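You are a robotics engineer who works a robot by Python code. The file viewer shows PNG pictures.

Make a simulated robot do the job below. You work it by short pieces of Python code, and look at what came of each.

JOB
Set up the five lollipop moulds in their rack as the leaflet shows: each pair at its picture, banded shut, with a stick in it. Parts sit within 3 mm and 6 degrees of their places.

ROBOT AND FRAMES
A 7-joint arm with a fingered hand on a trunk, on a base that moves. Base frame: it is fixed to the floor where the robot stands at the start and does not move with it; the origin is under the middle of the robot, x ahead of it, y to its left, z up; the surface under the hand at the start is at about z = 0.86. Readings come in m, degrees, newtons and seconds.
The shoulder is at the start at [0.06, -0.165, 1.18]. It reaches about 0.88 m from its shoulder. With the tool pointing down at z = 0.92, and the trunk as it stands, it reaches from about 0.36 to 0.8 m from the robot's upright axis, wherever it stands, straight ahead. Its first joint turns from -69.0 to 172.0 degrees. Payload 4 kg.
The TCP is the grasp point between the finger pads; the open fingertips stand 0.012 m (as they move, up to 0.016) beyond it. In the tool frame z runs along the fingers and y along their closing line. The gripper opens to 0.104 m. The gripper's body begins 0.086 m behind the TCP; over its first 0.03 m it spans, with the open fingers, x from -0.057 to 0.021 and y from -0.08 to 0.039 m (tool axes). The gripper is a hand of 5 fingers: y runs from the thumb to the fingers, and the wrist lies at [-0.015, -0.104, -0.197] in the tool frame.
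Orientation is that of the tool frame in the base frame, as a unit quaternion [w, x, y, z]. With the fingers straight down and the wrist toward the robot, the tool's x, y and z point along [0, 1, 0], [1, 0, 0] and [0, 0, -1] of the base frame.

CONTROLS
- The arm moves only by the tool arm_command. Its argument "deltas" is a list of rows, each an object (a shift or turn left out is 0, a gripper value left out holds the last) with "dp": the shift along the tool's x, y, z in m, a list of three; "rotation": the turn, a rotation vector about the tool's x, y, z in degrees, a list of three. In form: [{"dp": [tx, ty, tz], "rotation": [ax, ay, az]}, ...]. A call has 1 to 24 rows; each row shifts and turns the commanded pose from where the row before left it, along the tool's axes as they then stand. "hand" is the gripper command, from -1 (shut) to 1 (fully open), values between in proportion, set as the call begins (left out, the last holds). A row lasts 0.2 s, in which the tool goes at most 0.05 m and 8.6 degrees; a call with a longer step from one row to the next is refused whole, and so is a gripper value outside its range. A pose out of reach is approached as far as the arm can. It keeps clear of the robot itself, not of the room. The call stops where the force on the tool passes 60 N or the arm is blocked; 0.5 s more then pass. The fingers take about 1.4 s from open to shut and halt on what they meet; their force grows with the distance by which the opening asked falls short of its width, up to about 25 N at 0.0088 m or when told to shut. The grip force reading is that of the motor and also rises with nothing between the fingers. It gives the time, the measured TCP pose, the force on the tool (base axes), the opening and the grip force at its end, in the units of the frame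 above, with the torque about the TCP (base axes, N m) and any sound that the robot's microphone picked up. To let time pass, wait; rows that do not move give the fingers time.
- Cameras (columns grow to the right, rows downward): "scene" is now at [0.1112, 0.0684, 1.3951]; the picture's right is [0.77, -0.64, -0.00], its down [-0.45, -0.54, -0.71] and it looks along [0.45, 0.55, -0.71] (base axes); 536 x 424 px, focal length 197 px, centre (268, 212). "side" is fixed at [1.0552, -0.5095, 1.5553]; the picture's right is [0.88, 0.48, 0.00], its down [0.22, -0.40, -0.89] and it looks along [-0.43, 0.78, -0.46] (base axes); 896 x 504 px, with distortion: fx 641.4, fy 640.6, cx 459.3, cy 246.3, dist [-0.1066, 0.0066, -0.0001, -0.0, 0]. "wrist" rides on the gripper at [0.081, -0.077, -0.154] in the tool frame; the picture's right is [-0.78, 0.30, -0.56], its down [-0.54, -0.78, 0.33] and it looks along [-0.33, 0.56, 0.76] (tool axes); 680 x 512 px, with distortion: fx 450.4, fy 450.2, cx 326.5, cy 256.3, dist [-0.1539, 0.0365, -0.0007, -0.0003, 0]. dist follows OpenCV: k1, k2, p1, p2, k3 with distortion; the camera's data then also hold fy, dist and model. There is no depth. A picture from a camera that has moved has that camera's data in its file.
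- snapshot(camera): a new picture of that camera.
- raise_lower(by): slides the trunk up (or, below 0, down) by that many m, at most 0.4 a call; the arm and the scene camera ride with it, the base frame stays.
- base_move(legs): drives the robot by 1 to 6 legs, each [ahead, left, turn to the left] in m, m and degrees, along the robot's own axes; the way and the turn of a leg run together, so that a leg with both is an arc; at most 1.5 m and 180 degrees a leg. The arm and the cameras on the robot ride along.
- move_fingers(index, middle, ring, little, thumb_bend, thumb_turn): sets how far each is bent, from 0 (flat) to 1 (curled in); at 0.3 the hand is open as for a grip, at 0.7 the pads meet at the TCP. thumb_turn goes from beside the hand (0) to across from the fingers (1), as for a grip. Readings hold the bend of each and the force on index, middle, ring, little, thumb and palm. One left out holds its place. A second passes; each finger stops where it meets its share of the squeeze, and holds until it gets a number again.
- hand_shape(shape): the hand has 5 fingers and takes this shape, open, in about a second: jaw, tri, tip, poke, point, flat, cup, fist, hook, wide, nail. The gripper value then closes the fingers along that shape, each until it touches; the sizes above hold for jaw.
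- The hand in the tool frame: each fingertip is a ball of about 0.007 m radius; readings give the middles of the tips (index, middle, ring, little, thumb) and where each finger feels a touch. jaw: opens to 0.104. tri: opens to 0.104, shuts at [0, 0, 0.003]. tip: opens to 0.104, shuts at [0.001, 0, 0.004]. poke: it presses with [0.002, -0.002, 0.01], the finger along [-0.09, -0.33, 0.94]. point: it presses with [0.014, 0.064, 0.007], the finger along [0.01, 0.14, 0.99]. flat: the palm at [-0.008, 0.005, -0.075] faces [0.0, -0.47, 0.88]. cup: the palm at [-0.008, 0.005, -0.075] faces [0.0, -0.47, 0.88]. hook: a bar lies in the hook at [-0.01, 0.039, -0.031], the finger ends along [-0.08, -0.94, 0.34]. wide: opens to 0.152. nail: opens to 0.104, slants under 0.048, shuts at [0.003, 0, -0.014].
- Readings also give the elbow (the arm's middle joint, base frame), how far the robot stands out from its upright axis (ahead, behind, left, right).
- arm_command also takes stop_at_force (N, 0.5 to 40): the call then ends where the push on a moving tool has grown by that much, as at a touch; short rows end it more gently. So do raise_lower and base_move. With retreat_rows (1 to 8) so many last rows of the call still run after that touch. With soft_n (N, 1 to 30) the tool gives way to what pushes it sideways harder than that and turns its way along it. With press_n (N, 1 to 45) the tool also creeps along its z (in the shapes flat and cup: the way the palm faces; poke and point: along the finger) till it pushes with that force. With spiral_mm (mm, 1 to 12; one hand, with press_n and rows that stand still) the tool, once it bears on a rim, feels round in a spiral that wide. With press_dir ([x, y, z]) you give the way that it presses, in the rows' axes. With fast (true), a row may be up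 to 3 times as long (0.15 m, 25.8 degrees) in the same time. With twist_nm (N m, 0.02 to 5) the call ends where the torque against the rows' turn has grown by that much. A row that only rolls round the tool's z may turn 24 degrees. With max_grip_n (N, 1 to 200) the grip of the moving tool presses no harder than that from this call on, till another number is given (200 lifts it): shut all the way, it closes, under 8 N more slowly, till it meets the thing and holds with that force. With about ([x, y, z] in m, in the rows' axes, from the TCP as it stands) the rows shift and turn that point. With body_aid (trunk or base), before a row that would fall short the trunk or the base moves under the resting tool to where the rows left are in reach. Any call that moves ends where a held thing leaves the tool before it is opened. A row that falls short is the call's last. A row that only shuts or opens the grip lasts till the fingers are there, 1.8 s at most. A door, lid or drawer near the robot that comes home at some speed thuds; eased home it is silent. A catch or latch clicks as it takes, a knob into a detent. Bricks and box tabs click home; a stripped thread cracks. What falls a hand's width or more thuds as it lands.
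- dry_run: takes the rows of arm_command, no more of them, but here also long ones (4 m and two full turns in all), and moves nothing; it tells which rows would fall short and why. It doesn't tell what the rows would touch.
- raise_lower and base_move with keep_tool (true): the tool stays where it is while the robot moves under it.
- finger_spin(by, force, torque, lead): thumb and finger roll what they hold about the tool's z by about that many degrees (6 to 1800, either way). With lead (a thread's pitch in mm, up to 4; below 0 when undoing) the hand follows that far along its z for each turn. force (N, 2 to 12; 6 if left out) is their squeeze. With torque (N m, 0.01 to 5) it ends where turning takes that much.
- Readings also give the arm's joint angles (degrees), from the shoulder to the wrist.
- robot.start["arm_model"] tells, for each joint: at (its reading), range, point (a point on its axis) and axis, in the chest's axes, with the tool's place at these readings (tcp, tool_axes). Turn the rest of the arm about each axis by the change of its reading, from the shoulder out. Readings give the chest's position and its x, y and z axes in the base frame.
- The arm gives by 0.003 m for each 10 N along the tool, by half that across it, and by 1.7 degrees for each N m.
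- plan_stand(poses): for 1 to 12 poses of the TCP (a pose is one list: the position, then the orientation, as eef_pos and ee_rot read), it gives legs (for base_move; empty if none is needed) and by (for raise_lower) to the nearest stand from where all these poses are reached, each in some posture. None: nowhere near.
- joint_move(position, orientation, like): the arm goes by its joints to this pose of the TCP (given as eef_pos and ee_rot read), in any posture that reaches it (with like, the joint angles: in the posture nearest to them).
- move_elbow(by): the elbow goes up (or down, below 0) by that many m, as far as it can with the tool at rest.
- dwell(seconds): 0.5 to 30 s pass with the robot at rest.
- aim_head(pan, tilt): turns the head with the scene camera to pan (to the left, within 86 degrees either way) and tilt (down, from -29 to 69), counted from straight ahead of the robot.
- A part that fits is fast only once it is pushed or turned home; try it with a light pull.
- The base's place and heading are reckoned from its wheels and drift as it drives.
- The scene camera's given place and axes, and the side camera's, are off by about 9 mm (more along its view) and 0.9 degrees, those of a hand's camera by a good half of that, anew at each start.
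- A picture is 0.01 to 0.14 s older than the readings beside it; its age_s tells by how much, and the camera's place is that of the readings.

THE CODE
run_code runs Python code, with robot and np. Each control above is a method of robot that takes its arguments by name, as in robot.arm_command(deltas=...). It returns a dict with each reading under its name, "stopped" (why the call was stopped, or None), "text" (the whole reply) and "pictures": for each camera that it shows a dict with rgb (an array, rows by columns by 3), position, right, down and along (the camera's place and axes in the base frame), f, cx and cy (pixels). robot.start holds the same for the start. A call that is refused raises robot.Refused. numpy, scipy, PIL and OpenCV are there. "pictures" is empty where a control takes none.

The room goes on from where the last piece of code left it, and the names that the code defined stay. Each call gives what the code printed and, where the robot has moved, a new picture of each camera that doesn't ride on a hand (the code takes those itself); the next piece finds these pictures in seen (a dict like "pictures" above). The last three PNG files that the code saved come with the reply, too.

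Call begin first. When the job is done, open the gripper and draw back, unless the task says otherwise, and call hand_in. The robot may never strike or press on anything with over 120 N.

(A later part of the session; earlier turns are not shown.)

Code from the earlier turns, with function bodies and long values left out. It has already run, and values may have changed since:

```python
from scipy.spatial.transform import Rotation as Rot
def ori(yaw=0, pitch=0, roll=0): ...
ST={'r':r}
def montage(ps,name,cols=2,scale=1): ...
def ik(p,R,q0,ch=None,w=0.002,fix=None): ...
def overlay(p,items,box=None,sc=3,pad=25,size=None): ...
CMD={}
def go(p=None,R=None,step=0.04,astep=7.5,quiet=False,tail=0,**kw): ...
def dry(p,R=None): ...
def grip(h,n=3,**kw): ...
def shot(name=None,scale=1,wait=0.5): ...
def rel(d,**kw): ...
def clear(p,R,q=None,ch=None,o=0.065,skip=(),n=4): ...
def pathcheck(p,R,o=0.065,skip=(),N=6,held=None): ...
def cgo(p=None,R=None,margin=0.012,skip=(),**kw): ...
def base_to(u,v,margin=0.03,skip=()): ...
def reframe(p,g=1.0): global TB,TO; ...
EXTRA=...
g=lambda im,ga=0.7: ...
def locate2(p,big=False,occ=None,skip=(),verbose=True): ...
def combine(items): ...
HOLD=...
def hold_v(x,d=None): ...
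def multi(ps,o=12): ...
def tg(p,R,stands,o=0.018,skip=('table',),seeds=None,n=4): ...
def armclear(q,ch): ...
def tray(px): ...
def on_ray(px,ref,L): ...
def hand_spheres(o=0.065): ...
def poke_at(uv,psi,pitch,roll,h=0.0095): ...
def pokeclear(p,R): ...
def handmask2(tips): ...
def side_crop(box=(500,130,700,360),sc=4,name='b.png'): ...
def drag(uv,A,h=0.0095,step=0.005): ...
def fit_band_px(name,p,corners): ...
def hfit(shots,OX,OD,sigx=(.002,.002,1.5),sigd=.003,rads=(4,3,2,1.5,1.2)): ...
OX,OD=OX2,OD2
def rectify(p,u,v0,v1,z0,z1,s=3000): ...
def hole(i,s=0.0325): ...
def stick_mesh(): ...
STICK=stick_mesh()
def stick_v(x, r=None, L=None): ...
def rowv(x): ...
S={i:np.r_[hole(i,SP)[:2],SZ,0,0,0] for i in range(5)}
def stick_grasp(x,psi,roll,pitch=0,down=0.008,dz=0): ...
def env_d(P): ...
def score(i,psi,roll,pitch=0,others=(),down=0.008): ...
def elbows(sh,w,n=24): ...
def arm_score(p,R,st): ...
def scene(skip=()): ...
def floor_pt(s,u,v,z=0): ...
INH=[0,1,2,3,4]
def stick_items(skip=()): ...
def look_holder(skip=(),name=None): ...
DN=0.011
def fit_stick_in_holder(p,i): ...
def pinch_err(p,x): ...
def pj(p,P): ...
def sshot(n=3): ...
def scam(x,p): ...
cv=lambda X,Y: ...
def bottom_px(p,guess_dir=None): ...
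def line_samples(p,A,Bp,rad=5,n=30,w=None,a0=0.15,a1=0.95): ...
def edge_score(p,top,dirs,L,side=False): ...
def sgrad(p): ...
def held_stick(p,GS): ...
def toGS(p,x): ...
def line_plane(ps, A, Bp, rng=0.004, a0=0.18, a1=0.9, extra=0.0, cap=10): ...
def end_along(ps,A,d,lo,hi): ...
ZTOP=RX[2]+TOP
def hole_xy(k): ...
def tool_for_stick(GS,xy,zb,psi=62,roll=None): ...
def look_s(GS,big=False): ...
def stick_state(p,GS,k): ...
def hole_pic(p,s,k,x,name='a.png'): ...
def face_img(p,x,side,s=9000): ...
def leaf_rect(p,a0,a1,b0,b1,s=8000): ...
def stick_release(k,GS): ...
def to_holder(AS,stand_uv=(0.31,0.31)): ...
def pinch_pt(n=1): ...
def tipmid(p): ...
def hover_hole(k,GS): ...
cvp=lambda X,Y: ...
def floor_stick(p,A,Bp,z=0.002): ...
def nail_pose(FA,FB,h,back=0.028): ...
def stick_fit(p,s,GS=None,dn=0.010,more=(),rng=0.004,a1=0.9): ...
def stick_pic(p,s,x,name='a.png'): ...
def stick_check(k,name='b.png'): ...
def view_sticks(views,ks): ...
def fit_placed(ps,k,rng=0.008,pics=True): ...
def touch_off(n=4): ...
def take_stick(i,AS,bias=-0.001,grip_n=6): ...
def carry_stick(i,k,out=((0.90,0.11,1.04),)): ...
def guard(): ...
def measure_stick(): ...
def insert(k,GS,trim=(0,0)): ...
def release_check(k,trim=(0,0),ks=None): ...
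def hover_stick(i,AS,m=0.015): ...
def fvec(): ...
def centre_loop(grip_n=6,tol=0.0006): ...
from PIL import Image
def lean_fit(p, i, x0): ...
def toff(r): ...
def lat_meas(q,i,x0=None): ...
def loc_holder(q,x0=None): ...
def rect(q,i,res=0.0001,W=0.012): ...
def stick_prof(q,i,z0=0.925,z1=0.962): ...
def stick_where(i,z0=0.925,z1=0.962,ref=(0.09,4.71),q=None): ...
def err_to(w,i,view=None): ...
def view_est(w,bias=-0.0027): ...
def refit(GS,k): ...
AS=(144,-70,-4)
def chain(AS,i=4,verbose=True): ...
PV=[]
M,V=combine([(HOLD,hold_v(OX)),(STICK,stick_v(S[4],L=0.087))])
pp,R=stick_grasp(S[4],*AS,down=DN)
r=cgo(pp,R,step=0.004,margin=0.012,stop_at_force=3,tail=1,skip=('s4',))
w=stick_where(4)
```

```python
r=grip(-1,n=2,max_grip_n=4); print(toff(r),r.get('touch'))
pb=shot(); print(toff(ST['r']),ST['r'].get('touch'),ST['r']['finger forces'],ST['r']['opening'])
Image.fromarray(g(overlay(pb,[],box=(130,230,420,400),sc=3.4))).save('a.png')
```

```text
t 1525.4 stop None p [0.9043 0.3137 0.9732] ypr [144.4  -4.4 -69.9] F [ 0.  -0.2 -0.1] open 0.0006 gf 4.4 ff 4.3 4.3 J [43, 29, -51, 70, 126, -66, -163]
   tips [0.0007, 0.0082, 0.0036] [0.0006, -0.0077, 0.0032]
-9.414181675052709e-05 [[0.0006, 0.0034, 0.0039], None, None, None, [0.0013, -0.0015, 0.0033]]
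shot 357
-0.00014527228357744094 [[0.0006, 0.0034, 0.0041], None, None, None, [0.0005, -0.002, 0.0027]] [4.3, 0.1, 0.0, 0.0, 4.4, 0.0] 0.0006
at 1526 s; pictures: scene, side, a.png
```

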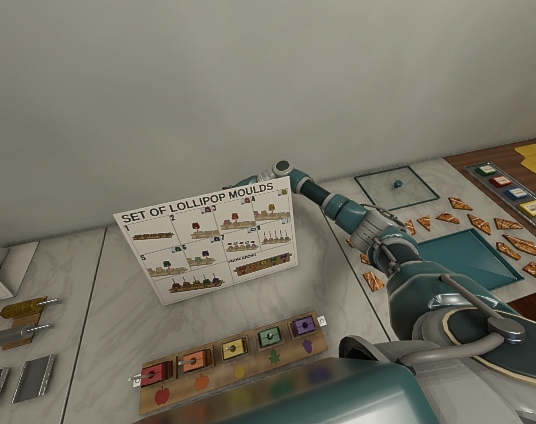

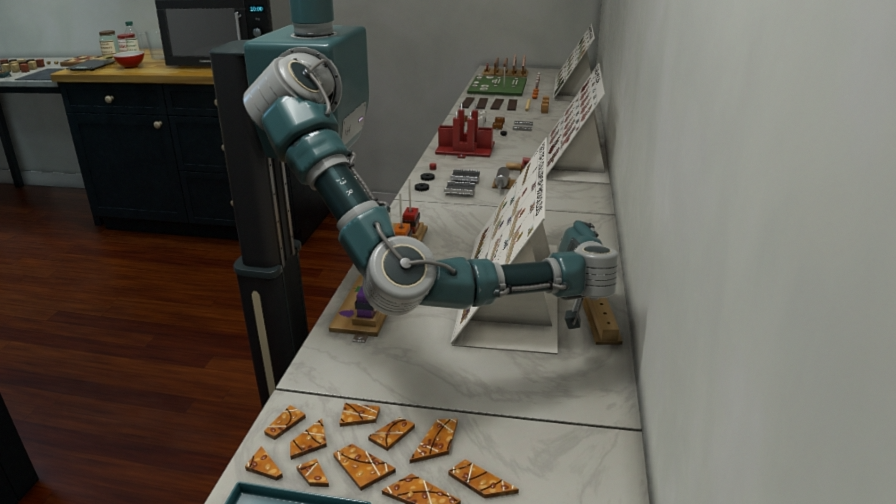

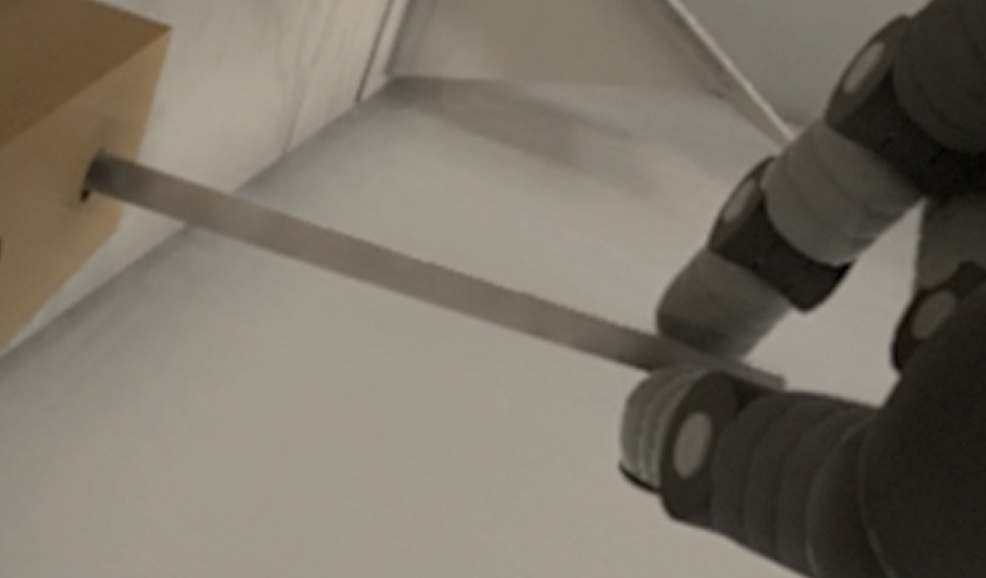

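```python
grip(-1,n=2,max_grip_n=6); print(toff(ST['r']))
r=rel(np.array([0,0,0.015]),step=0.002,stop_at_force=3,tail=1)
if r['stopped']: raise RuntimeError('touch')
off=touch_off(3)
p1=shot()
if off is None or abs(off)>0.0011: raise RuntimeError('creep')
r=rel([0,0,0.020],step=0.004,stop_at_force=3,tail=1); touch_off(3)
p=look_holder(skip=(3,4))
print(clear(CMD['p'],CMD['R'],np.array(ST['r']['joint angles']),None,0.016,('s4',)))
montage([g(overlay(q,[],box=(40,150,460,450),sc=1.8)) for q in (p1,p)],'a.png',cols=2)
```

```text
t 1526.5 stop None p [0.9043 0.3137 0.9732] ypr [144.4  -4.4 -69.9] F [-0.1 -0.1  0.3] open 0.0022 gf 5.8 ff 5.5 5.6 J [43, 29, -51, 70, 126, -66, -163]
   tips [0.0007, 0.0082, 0.0036] [0.0006, -0.0077, 0.0032]
-0.0001539090644965509
t 1528.5 stop None p [0.905  0.3135 0.9894] ypr [144.3  -4.2 -69.9] F [ 0.5  0.2 -0.1] open 0.0023 gf 5.7 ff 5.7 5.6 J [44, 30, -51, 72, 126, -65, -161]
  touch along finger (idx,thumb,abs) [ 0.39 -0.48 -0.21] each [-0.4  0.3 -0.5] F 5.7
shot 358
t 1532.3 stop None p [0.9051 0.3129 1.0085] ypr [144.3  -4.3 -69.9] F [-0.1 -0.4  0.4] open 0.0031 gf 6.0 ff 5.6 5.6 J [45, 30, -50, 74, 126, -65, -158]
  touch along finger (idx,thumb,abs) [-1.06  0.45 -0.94] each [-1.4 -0.7 -0.6] F 5.6
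shot 359
  holder n 381 inl 0.86 med 0.15 d [-1.17 -0.13 -0.31] [ 0.05 -0.2  -0.09] sd [0.16 0.38 0.1 ] tool [0.9037 0.3135 1.0084]
[(0.021, 'leaf', 'fore'), (0.026, 'wall', 'wrist'), (0.068, 'holder', 'cam'), (0.08, 'table', 'cam')]
at 1534 s; pictures: scene, side, a.png
```

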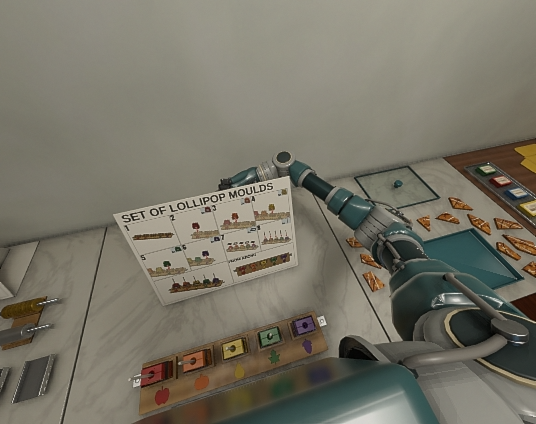

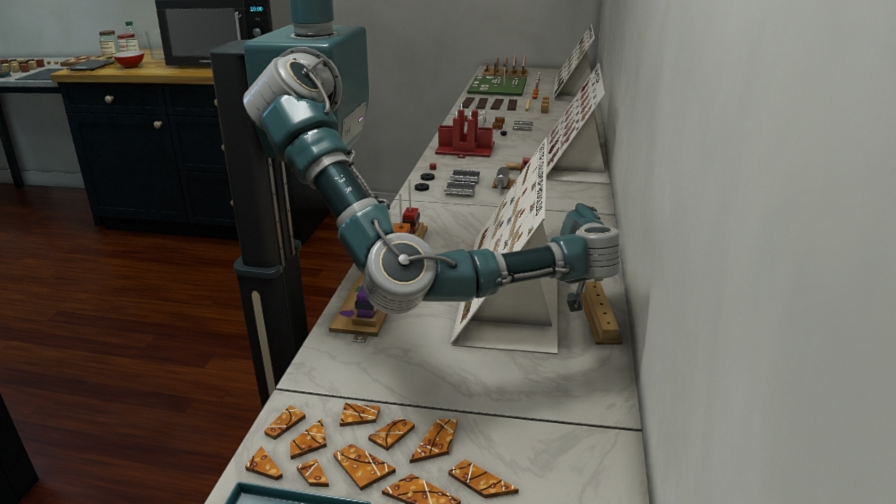

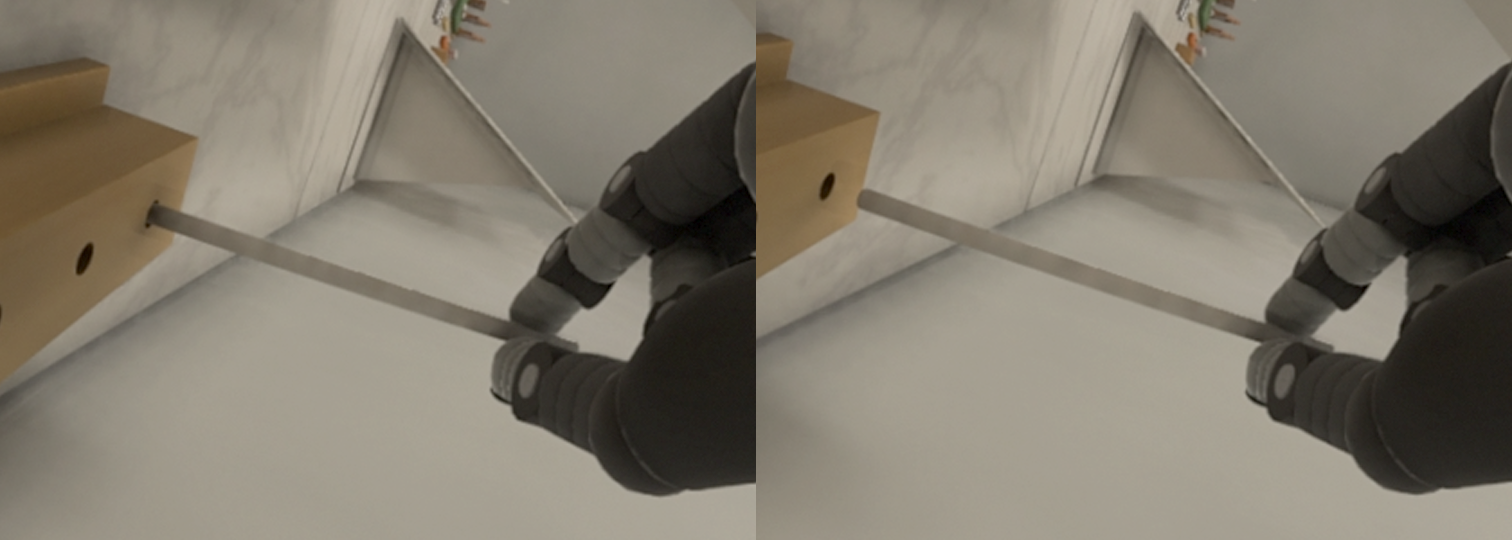

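```python
touch_off(6); touch_off(6); p2=shot()
montage([g(overlay(q,[],box=(200,260,420,400),sc=4)) for q in (p,p2)],'a.png',cols=2)
```

```text
touch along finger (idx,thumb,abs) [-0.14 -0.22 -0.16] each [ 0.3  0.4 -0.4  0.  -0.4 -1. ] F 5.6
  touch along finger (idx,thumb,abs) [-0.15 -0.13 -0.2 ] each [-0.7 -0.1 -0.1  0.4  0.1 -0.6] F 5.6
shot 360
at 1541 s; pictures: scene, side, a.png
```

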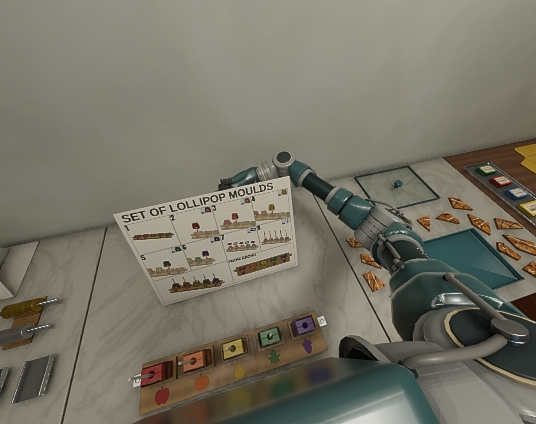

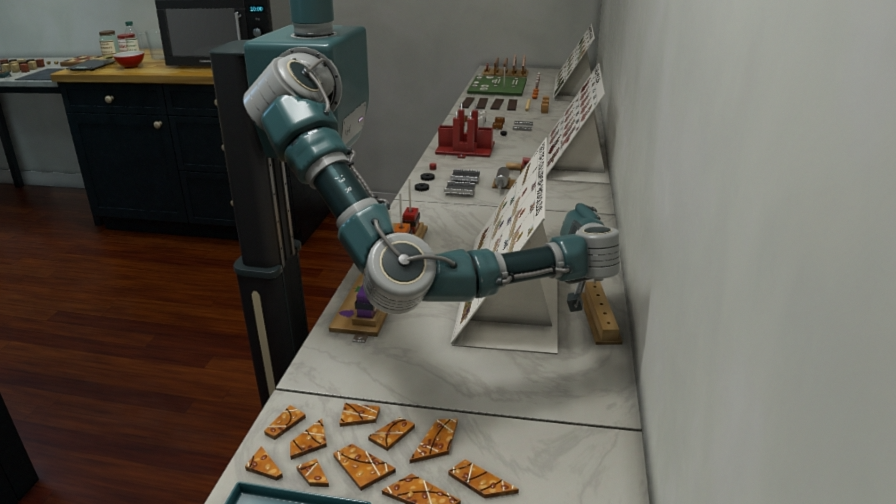

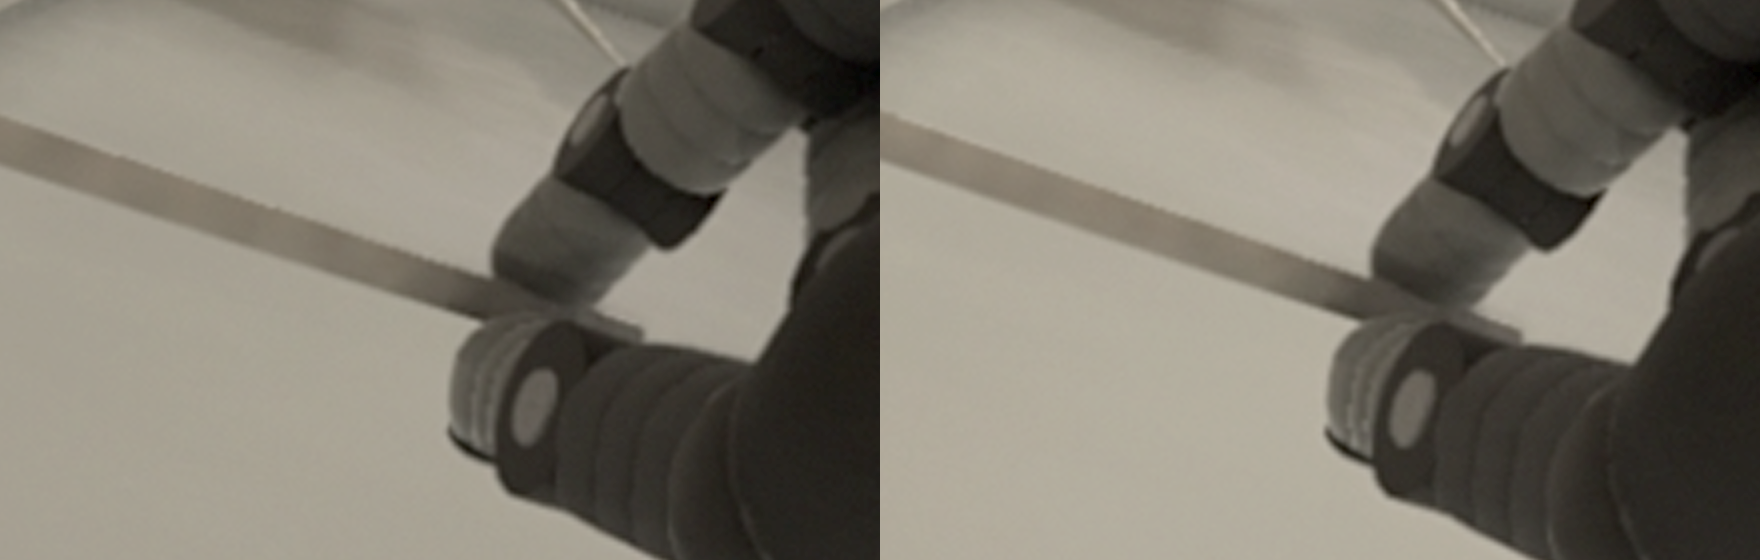

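```python
INH.remove(4); EXTRA.pop('s4')
r=cgo([0.908,0.21,1.02],step=0.008,margin=0.012,stop_at_force=4); guard()
if r['stopped']: raise RuntimeError('touch')
r=cgo([0.905,0.11,1.035],ori(132,0,-60),step=0.01,astep=1.5,margin=0.012,stop_at_force=4); guard()
if r['stopped']: raise RuntimeError('touch')
cgo([0.85,0.02,1.06],ori(125,0,-56),step=0.02,astep=3,margin=0.02); guard()
base_to(-0.03,0.33); guard()
p=shot(); locate2(p,big=True); reframe(p)
cgo([0.50,0.11,1.09],ori(85,0,-60),step=0.03,astep=5,margin=0.03); guard()
cgo([0.46,0.17,1.10],ori(60,-4,-68),step=0.03,astep=5,margin=0.03); guard()
GS=measure_stick()
```

```text
clear ((0.023, 'wall', 'wrist'), np.float64(1.0))
t 1545.4 stop None p [0.9082 0.2093 1.0206] ypr [144.2  -4.3 -69.9] F [0.7 0.3 1.1] open 0.0008 gf 6.1 ff 5.9 6.0 J [45, 39, -46, 71, 132, -75, -162]
   pinch off -0.1 F 5.9
  clear ((0.034, 'wall', 'wrist'), np.float64(0.25))
t 1549.9 stop None p [0.9056 0.1101 1.037 ] ypr [132.3   0.  -59.9] F [-0.4 -0.6 -0.6] open 0.0 gf 6.0 ff 6.1 6.0 J [44, 53, -45, 80, 128, -70, -151]
   pinch off 0.1 F 6.1
  clear ((0.044, 'leaf', 'cprox'), np.float64(0.25))
t 1551.4 stop None p [0.8506 0.0197 1.061 ] ypr [125.3   0.3 -55.6] F [-0.7  0.1  0.8] open 0.0 gf 5.8 ff 5.9 5.9 J [35, 70, -40, 90, 136, -67, -149]
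   pinch off 0.6 F 5.9
  base clear (0.062, 'leaf', 'itip')
t 1555.2 stop None p [0.4968 0.0655 1.0629] ypr [125.3   0.3 -55.6] F [-0.  -0.2  0.1] open 0.001 gf 6.1 ff 5.9 5.8 J [35, 70, -40, 90, 136, -67, -149]
  robot [-0.0369  0.3306  0.0602]
   pinch off -0.1 F 5.9
shot 361
  loc n 728 inl 0.79 med 0.30 d [ 2.55 -2.6  -0.57] [ 0.03 -0.02 -0.01] tool [0.4992 0.0636 1.0621] [125.25   0.31 -55.73]
  clear ((0.129, 'p3', 'ipip'), np.float64(1.0))
t 1558.2 stop None p [0.4996 0.1091 1.0904] ypr [ 85.   -0.1 -59.9] F [ 1.1 -0.2 -0.1] open 0.0008 gf 6.6 ff 5.9 5.9 J [32, 81, -48, 124, 58, -17, -52]
   pinch off 0.5 F 5.9
  clear ((0.097, 'p3', 'idip'), np.float64(1.0))
t 1559.9 stop None p [0.4582 0.1692 1.0999] ypr [ 60.1  -3.9 -67.7] F [ 0.1 -0.1  0.2] open 0.0017 gf 5.9 ff 5.5 5.4 J [8, 49, -30, 142, -7, -60, -19]
   pinch off -0.3 F 5.5
shot 362
  loc n 377 inl 0.89 med 0.18 d [ 0.71 -0.23 -0.28] [ 0.04 -0.04  0.  ] tool [0.4592 0.1694 1.0995] [ 60.07  -4.02 -67.74]
  scores 25.7 81.1 offs [-0.     -0.0002] [ 0.0011 -0.0006] tilt u,v [-2.58  0.8 ] pinch off wrist 0.0 side -0.9 below pinch 104.5 (e 43)
[0.0008 0.0007 0.0034] (array([-0.0091,  0.0015, -0.0001]), array([ 0.9389, -0.0803,  0.3346]))
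at 1561 s; pictures: scene, side, b.png
```

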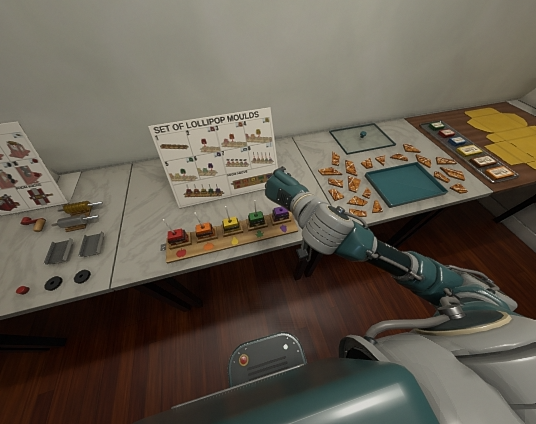

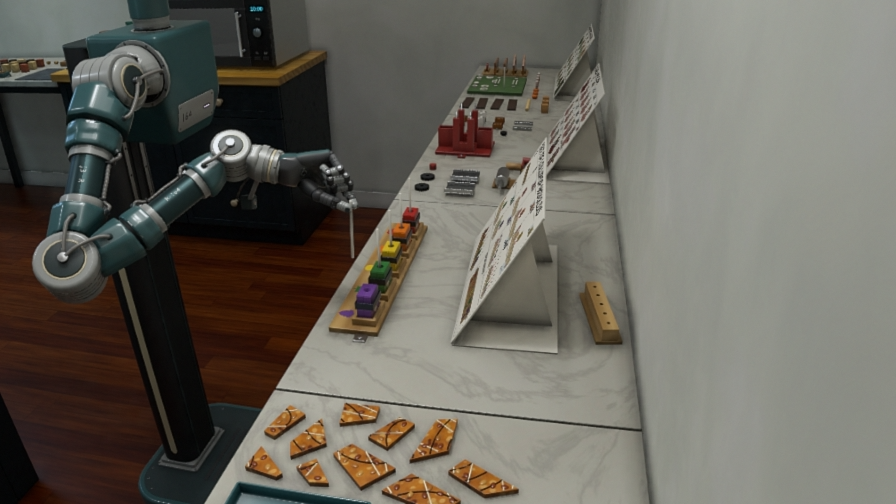

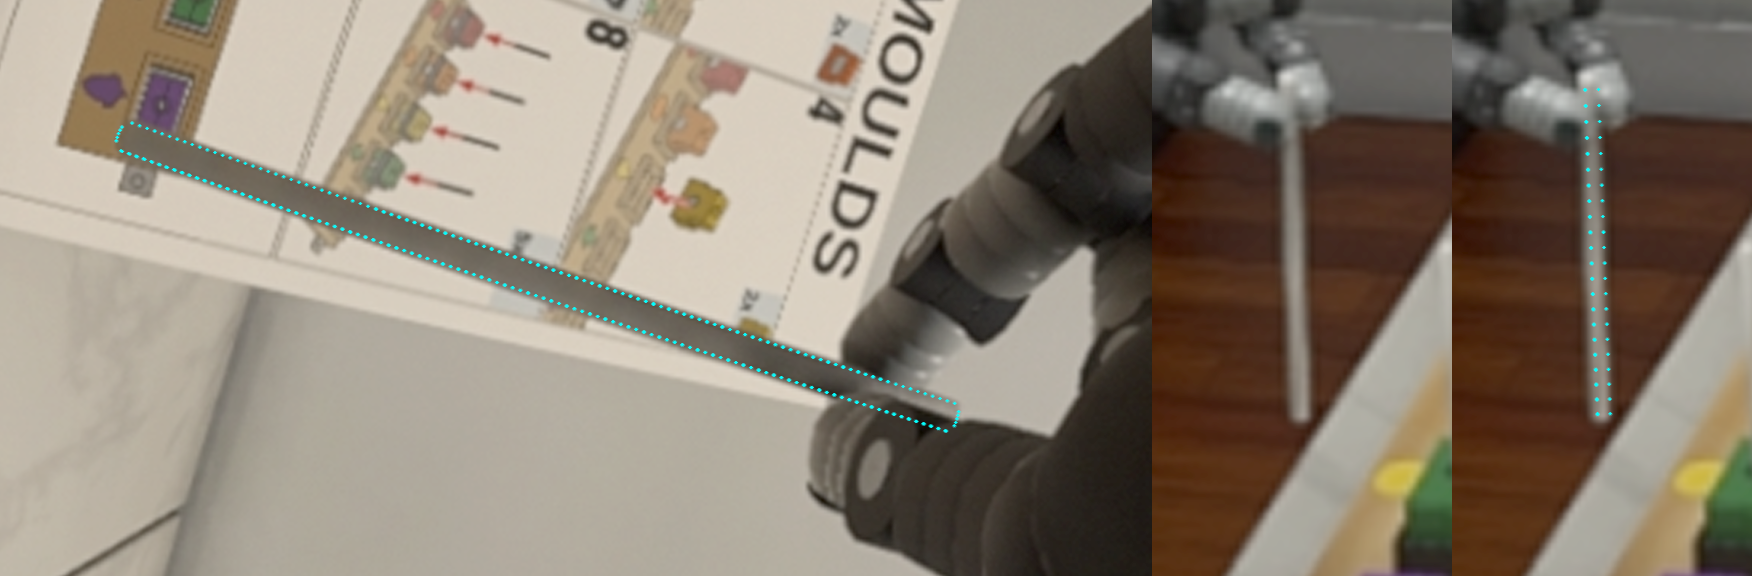

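```python
h=hole_xy(4); print(h)
base_to(-0.085,0.32); guard()
cgo(*tool_for_stick(GS,h,ZTOP+0.035),step=0.02,margin=0.02)
p=look_s(GS,big=True); stick_state(p,GS,4)
r=cgo(*tool_for_stick(GS,h,ZTOP+0.006),step=0.005,stop_at_force=3,tail=1)
GS2,p,s=refit(GS,4)
hole_pic(p,s,4,held_stick(p,GS2)); guard()
print(pathcheck(*tool_for_stick(GS2,h,ZTOP-0.034),o=0.02), dry(*tool_for_stick(GS2,h,ZTOP-0.034)).split('\n')[0])
```

```text
[0.482 0.165]
  base clear (0.097, 'p3', 'idip')
t 1563.5 stop None p [0.4078 0.1611 1.0985] ypr [ 60.1  -4.  -68.2] F [ 0.  -0.1  0. ] open 0.0017 gf 5.7 ff 5.4 5.5 J [8, 49, -30, 142, -7, -60, -19]
  robot [-0.084   0.3184  0.1465]
   pinch off -0.7 F 5.4
  clear ((0.07, 'p3', 'ipip'), np.float64(1.0))
t 1564.7 stop None p [0.4787 0.1671 1.073 ] ypr [ 62.   -4.7 -70.3] F [-0.8 -0.1 -0.2] open 0.0004 gf 6.0 ff 5.4 5.5 J [15, 44, -34, 128, -8, -49, -22]
shot 363
  loc n 456 inl 0.86 med 0.26 d [ 1.27 -0.8   0.02] [ 0.07 -0.    0.09] tool [0.4797 0.1655 1.0721] [ 62.1   -4.67 -70.23]
  tip-hole [ 0.54  0.12 35.57] tilt [-0.11  0.13]
  clear ((0.047, 'p3', 'iprox'), np.float64(1.0))
t 1566.8 stop None p [0.478  0.1652 1.0439] ypr [ 62.1  -4.6 -70.1] F [-1.   0.5 -0.1] open 0.0013 gf 6.1 ff 5.4 5.3 J [11, 42, -33, 124, -12, -44, -20]
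shot 364
  loc n 633 inl 0.82 med 0.34 d [ 0.41 -0.09 -1.01] [ 0.01  0.04 -0.01] tool [0.4786 0.1656 1.0421] [ 62.15  -4.63 -70.22]
  scores 20.9 44.9 offs [-0.0003  0.001 ] [ 0.0014 -0.0002] tilt u,v [0.78 0.68] pinch off wrist 0.4 side -1.0 below pinch 105.5 (e 84)
(array([-0.0079,  0.001 ,  0.0001]), array([ 0.9369, -0.0639,  0.3438]))
  tip-hole [0.79 1.1  4.42] tilt [0.78 0.68]
   pinch off -0.5 F 5.4
((0.028, 'p3', 'iprox'), np.float64(1.0)) every row is in reach
at 1567 s; pictures: scene, side, b.png, a.png
```

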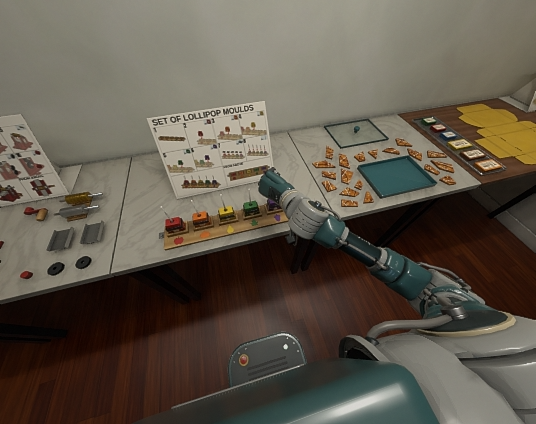

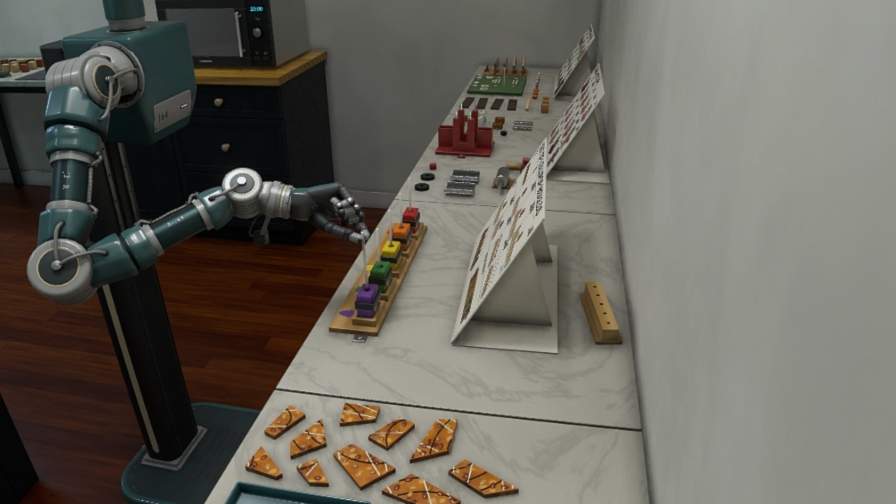

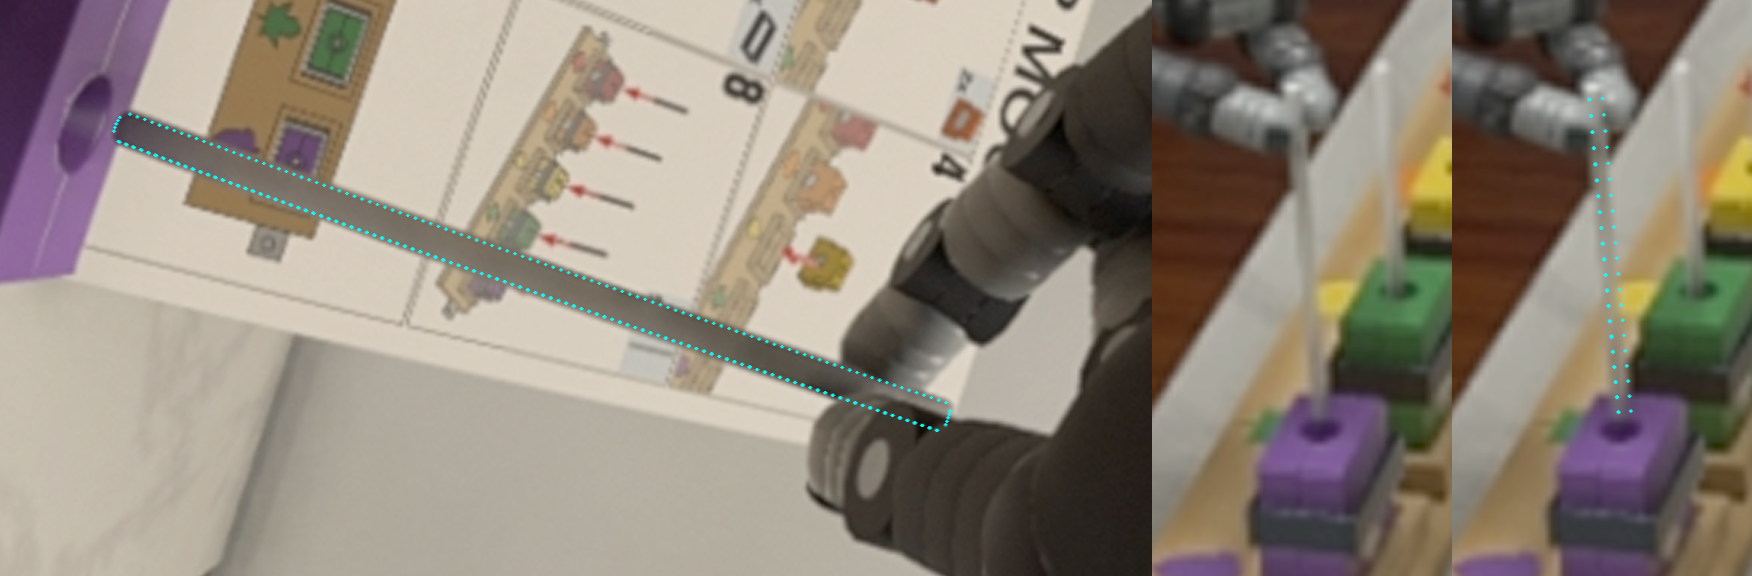

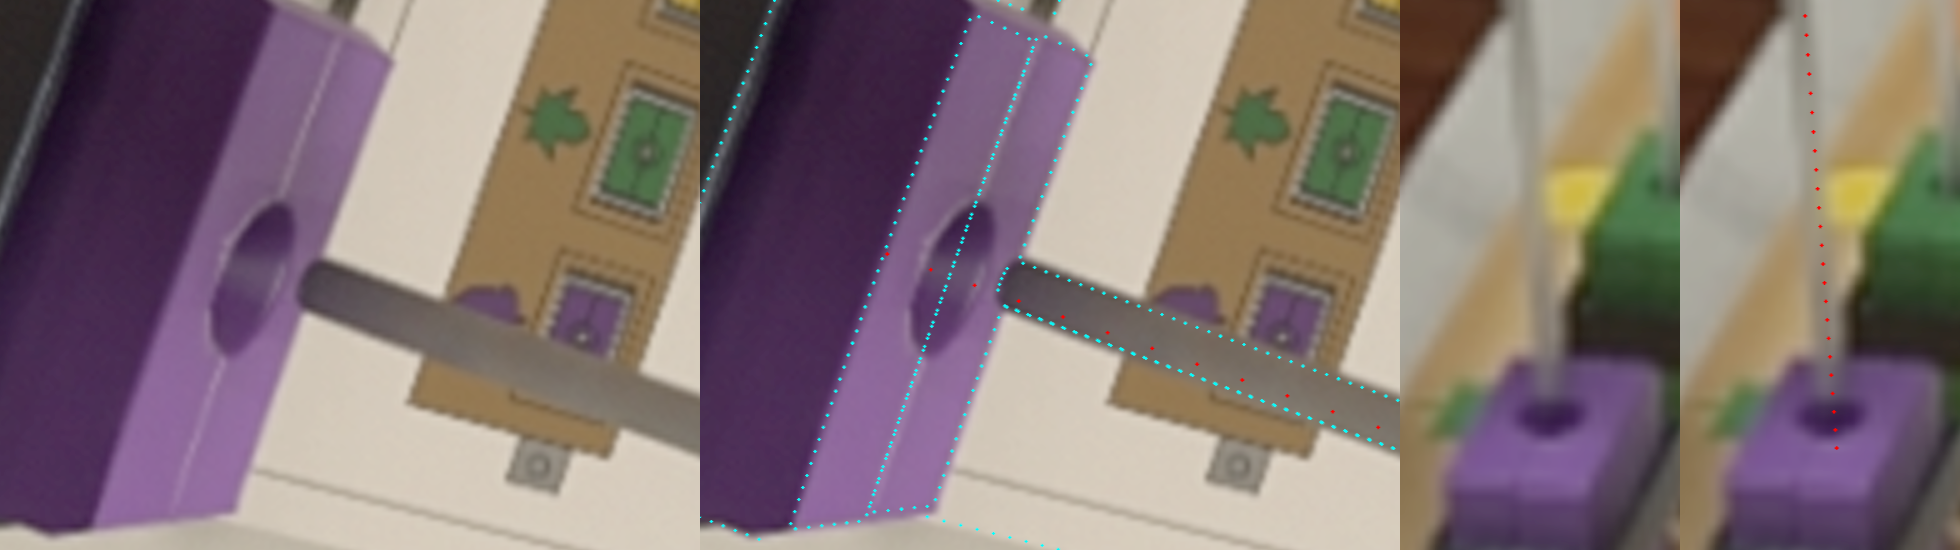

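```python
GS=GS2
go(*tool_for_stick(GS,h+[0.0005,0],ZTOP+0.003),step=0.001,astep=0.5,stop_at_force=3,tail=1)
p=look_s(GS); e=stick_state(p,GS,4)
if np.abs(e[:2]-[0.5,0]).max()>1.5: raise RuntimeError('off')
p,e=insert(4,GS,trim=((0.5-e[0])*0.0007,-e[1]*0.0007))
```

```text
t 1568.3 stop None p [0.4805 0.1656 1.041 ] ypr [ 61.6  -3.9 -70.3] F [ 0.1 -0.3  0.2] open 0.0013 gf 5.9 ff 5.6 5.5 J [12, 42, -34, 124, -12, -46, -21]
shot 365
  loc n 640 inl 0.82 med 0.36 d [ 0.58 -0.66 -0.15] [ 0.08 -0.01  0.  ] tool [0.4806 0.1654 1.041 ] [ 61.63  -4.01 -70.29]
  tip-hole [ 2.34 -0.22  3.23] tilt [0.55 0.09]
Traceback (most recent call last):
  File "code209", line 4, in <module>
    if np.abs(e[:2]-[0.5,0]).max()>1.5: raise RuntimeError('off')
                                        ^^^^^^^^^^^^^^^^^^^^^^^^^
RuntimeError: off
at 1569 s; pictures: scene, side
```

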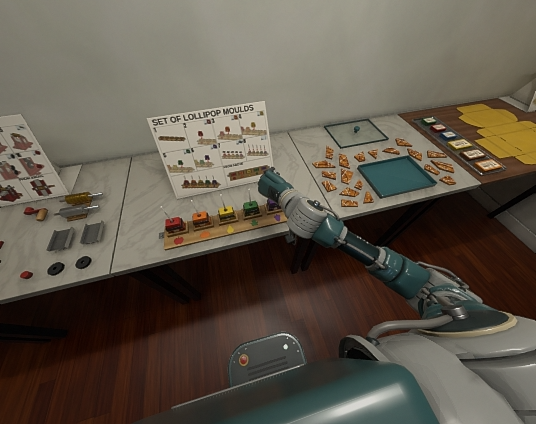

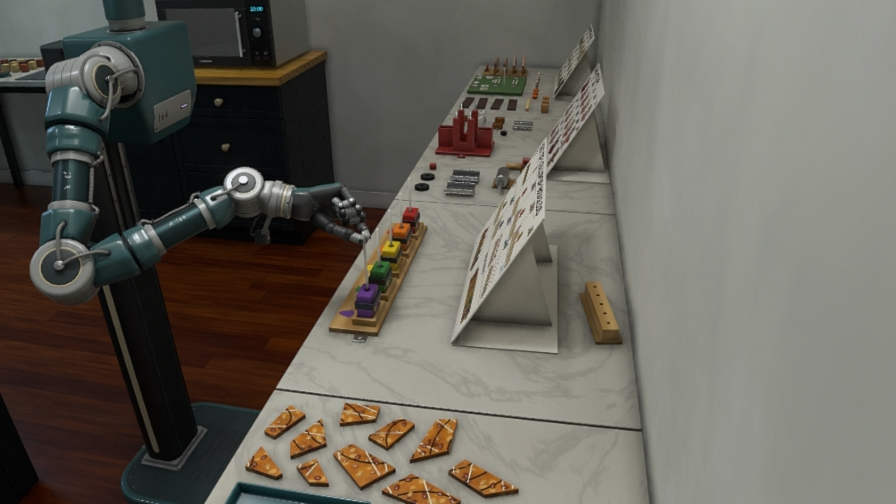

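```python
go(*tool_for_stick(GS,h+[0.0005,0],ZTOP+0.003),step=0.001,astep=0.5,stop_at_force=3,tail=2)
GS2,p,s=refit(GS,4)
hole_pic(p,s,4,held_stick(p,GS2)); guard()
```

```text
t 1569.8 stop None p [0.4799 0.1666 1.0418] ypr [ 62.2  -3.3 -69.8] F [ 0.2 -0.1 -0.1] open 0.0013 gf 6.2 ff 5.5 5.4 J [12, 43, -34, 124, -11, -46, -21]
shot 366
  loc n 649 inl 0.82 med 0.36 d [ 0.02 -0.83 -0.15] [-0.03  0.   -0.04] tool [0.4798 0.166  1.0418] [ 62.14  -3.33 -69.83]
  scores 21.0 40.6 offs [0. 0.] [0.0016 0.0006] tilt u,v [ 0.37 -0.33] pinch off wrist 0.3 side -1.6 below pinch 106.3 (e 66)
(array([-0.0075,  0.001 ,  0.0002]), array([ 0.9341, -0.06  ,  0.352 ]))
  tip-hole [ 1.24 -0.43  3.57] tilt [ 0.37 -0.33]
   pinch off -0.4 F 5.4
at 1570 s; pictures: scene, side, b.png, a.png
```

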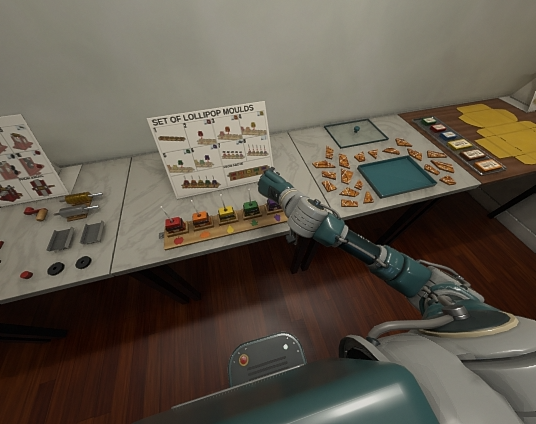

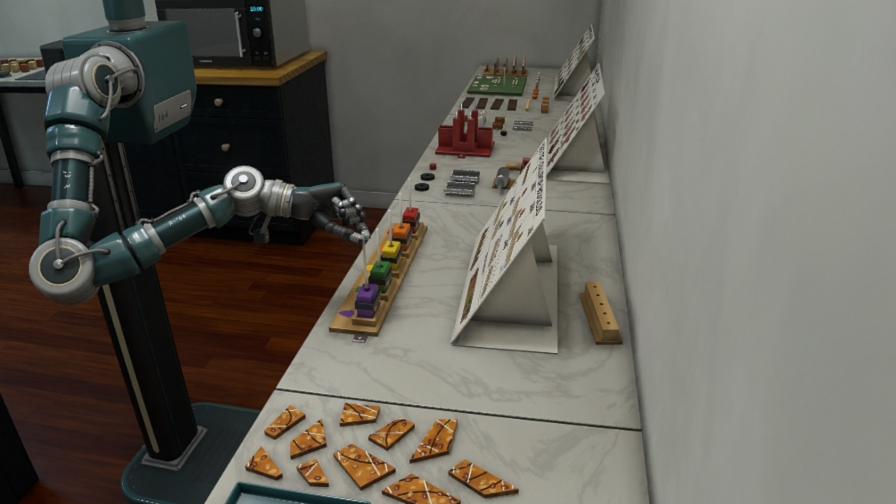

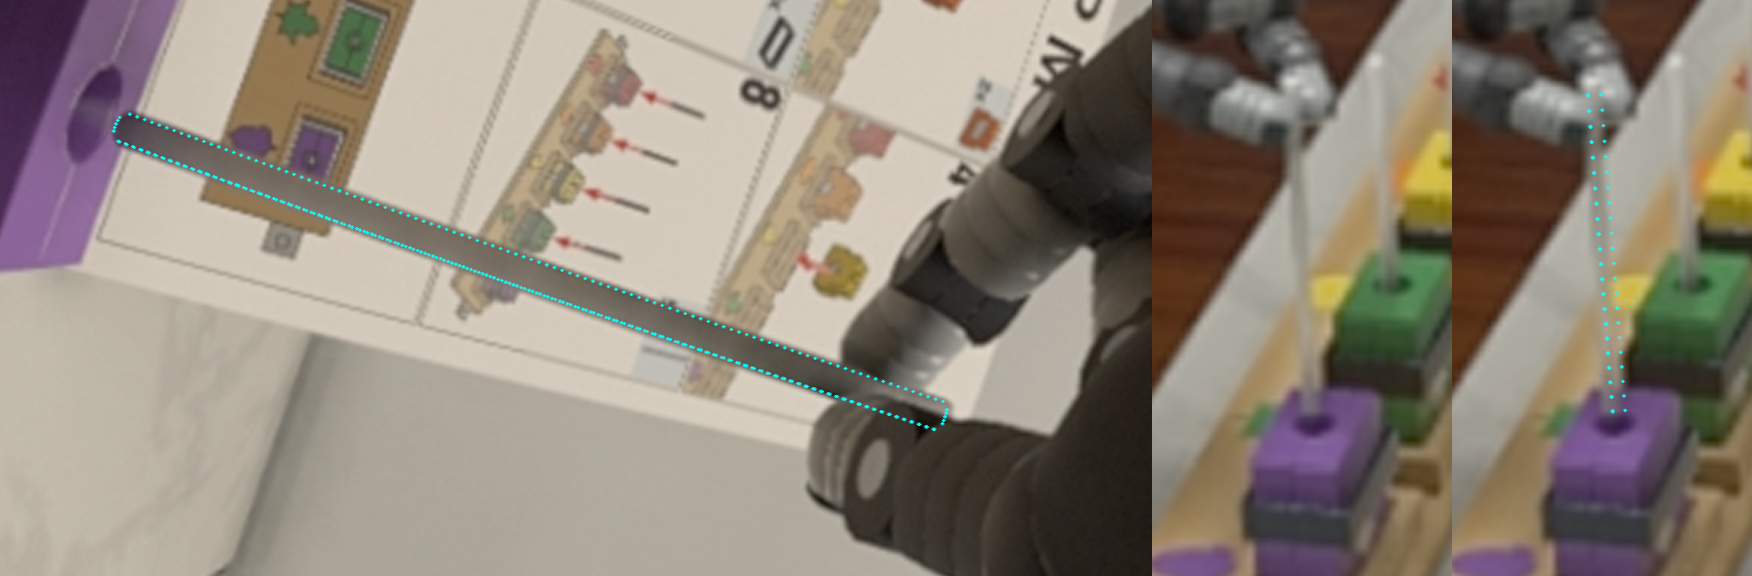

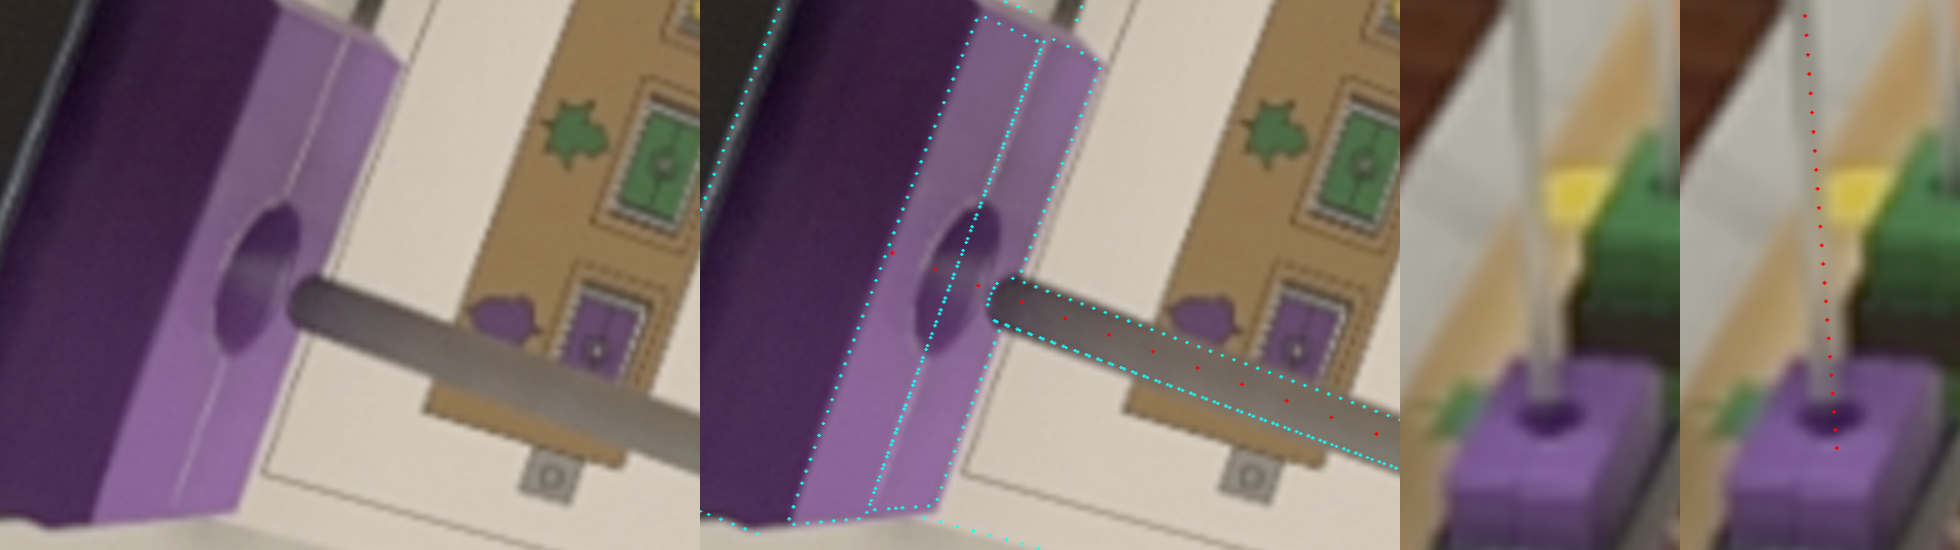

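```python
GS=(GS2[0]-CMD['R'].T@np.array([0.0009,0,0]),GS2[1])
p,e=insert(4,GS,trim=(0,0.0003))
```

```text
t 1574.5 stop None p [0.4791 0.166  1.0176] ypr [ 62.2  -3.3 -70. ] F [0.3 0.8 0.2] open 0.0006 gf 6.0 ff 5.2 5.3 J [10, 41, -34, 122, -14, -42, -20]
shot 367
  loc n 712 inl 0.82 med 0.37 d [ 1.22 -0.25  0.09] [ 0.06 -0.02  0.  ] tool [0.48   0.166  1.0181] [ 62.1   -3.4  -69.81]
  tip-hole [  0.55  -0.26 -20.13] tilt [ 0.38 -0.25]
t 1578.4 stop None p [0.4808 0.1644 1.0045] ypr [ 62.1  -3.3 -69.4] F [-0.   0.3  1.6] open 0.0013 gf 5.9 ff 5.6 5.4 J [8, 40, -34, 120, -16, -41, -19]
shot 368
  loc n 775 inl 0.77 med 0.40 d [ 0.26 -0.31 -0.88] [-0.    0.01 -0.1 ] tool [0.4806 0.1649 1.0041] [ 62.07  -3.42 -69.4 ]
  tip-hole [  0.47  -0.94 -34.16] tilt [ 0.03 -0.04]
[0.25, 0.2, 2.5] [[0.0012, 0.0033, 0.0042], None, None, None, [0.0001, -0.0018, 0.0024]]
at 1579 s; pictures: scene, side, a.png
```

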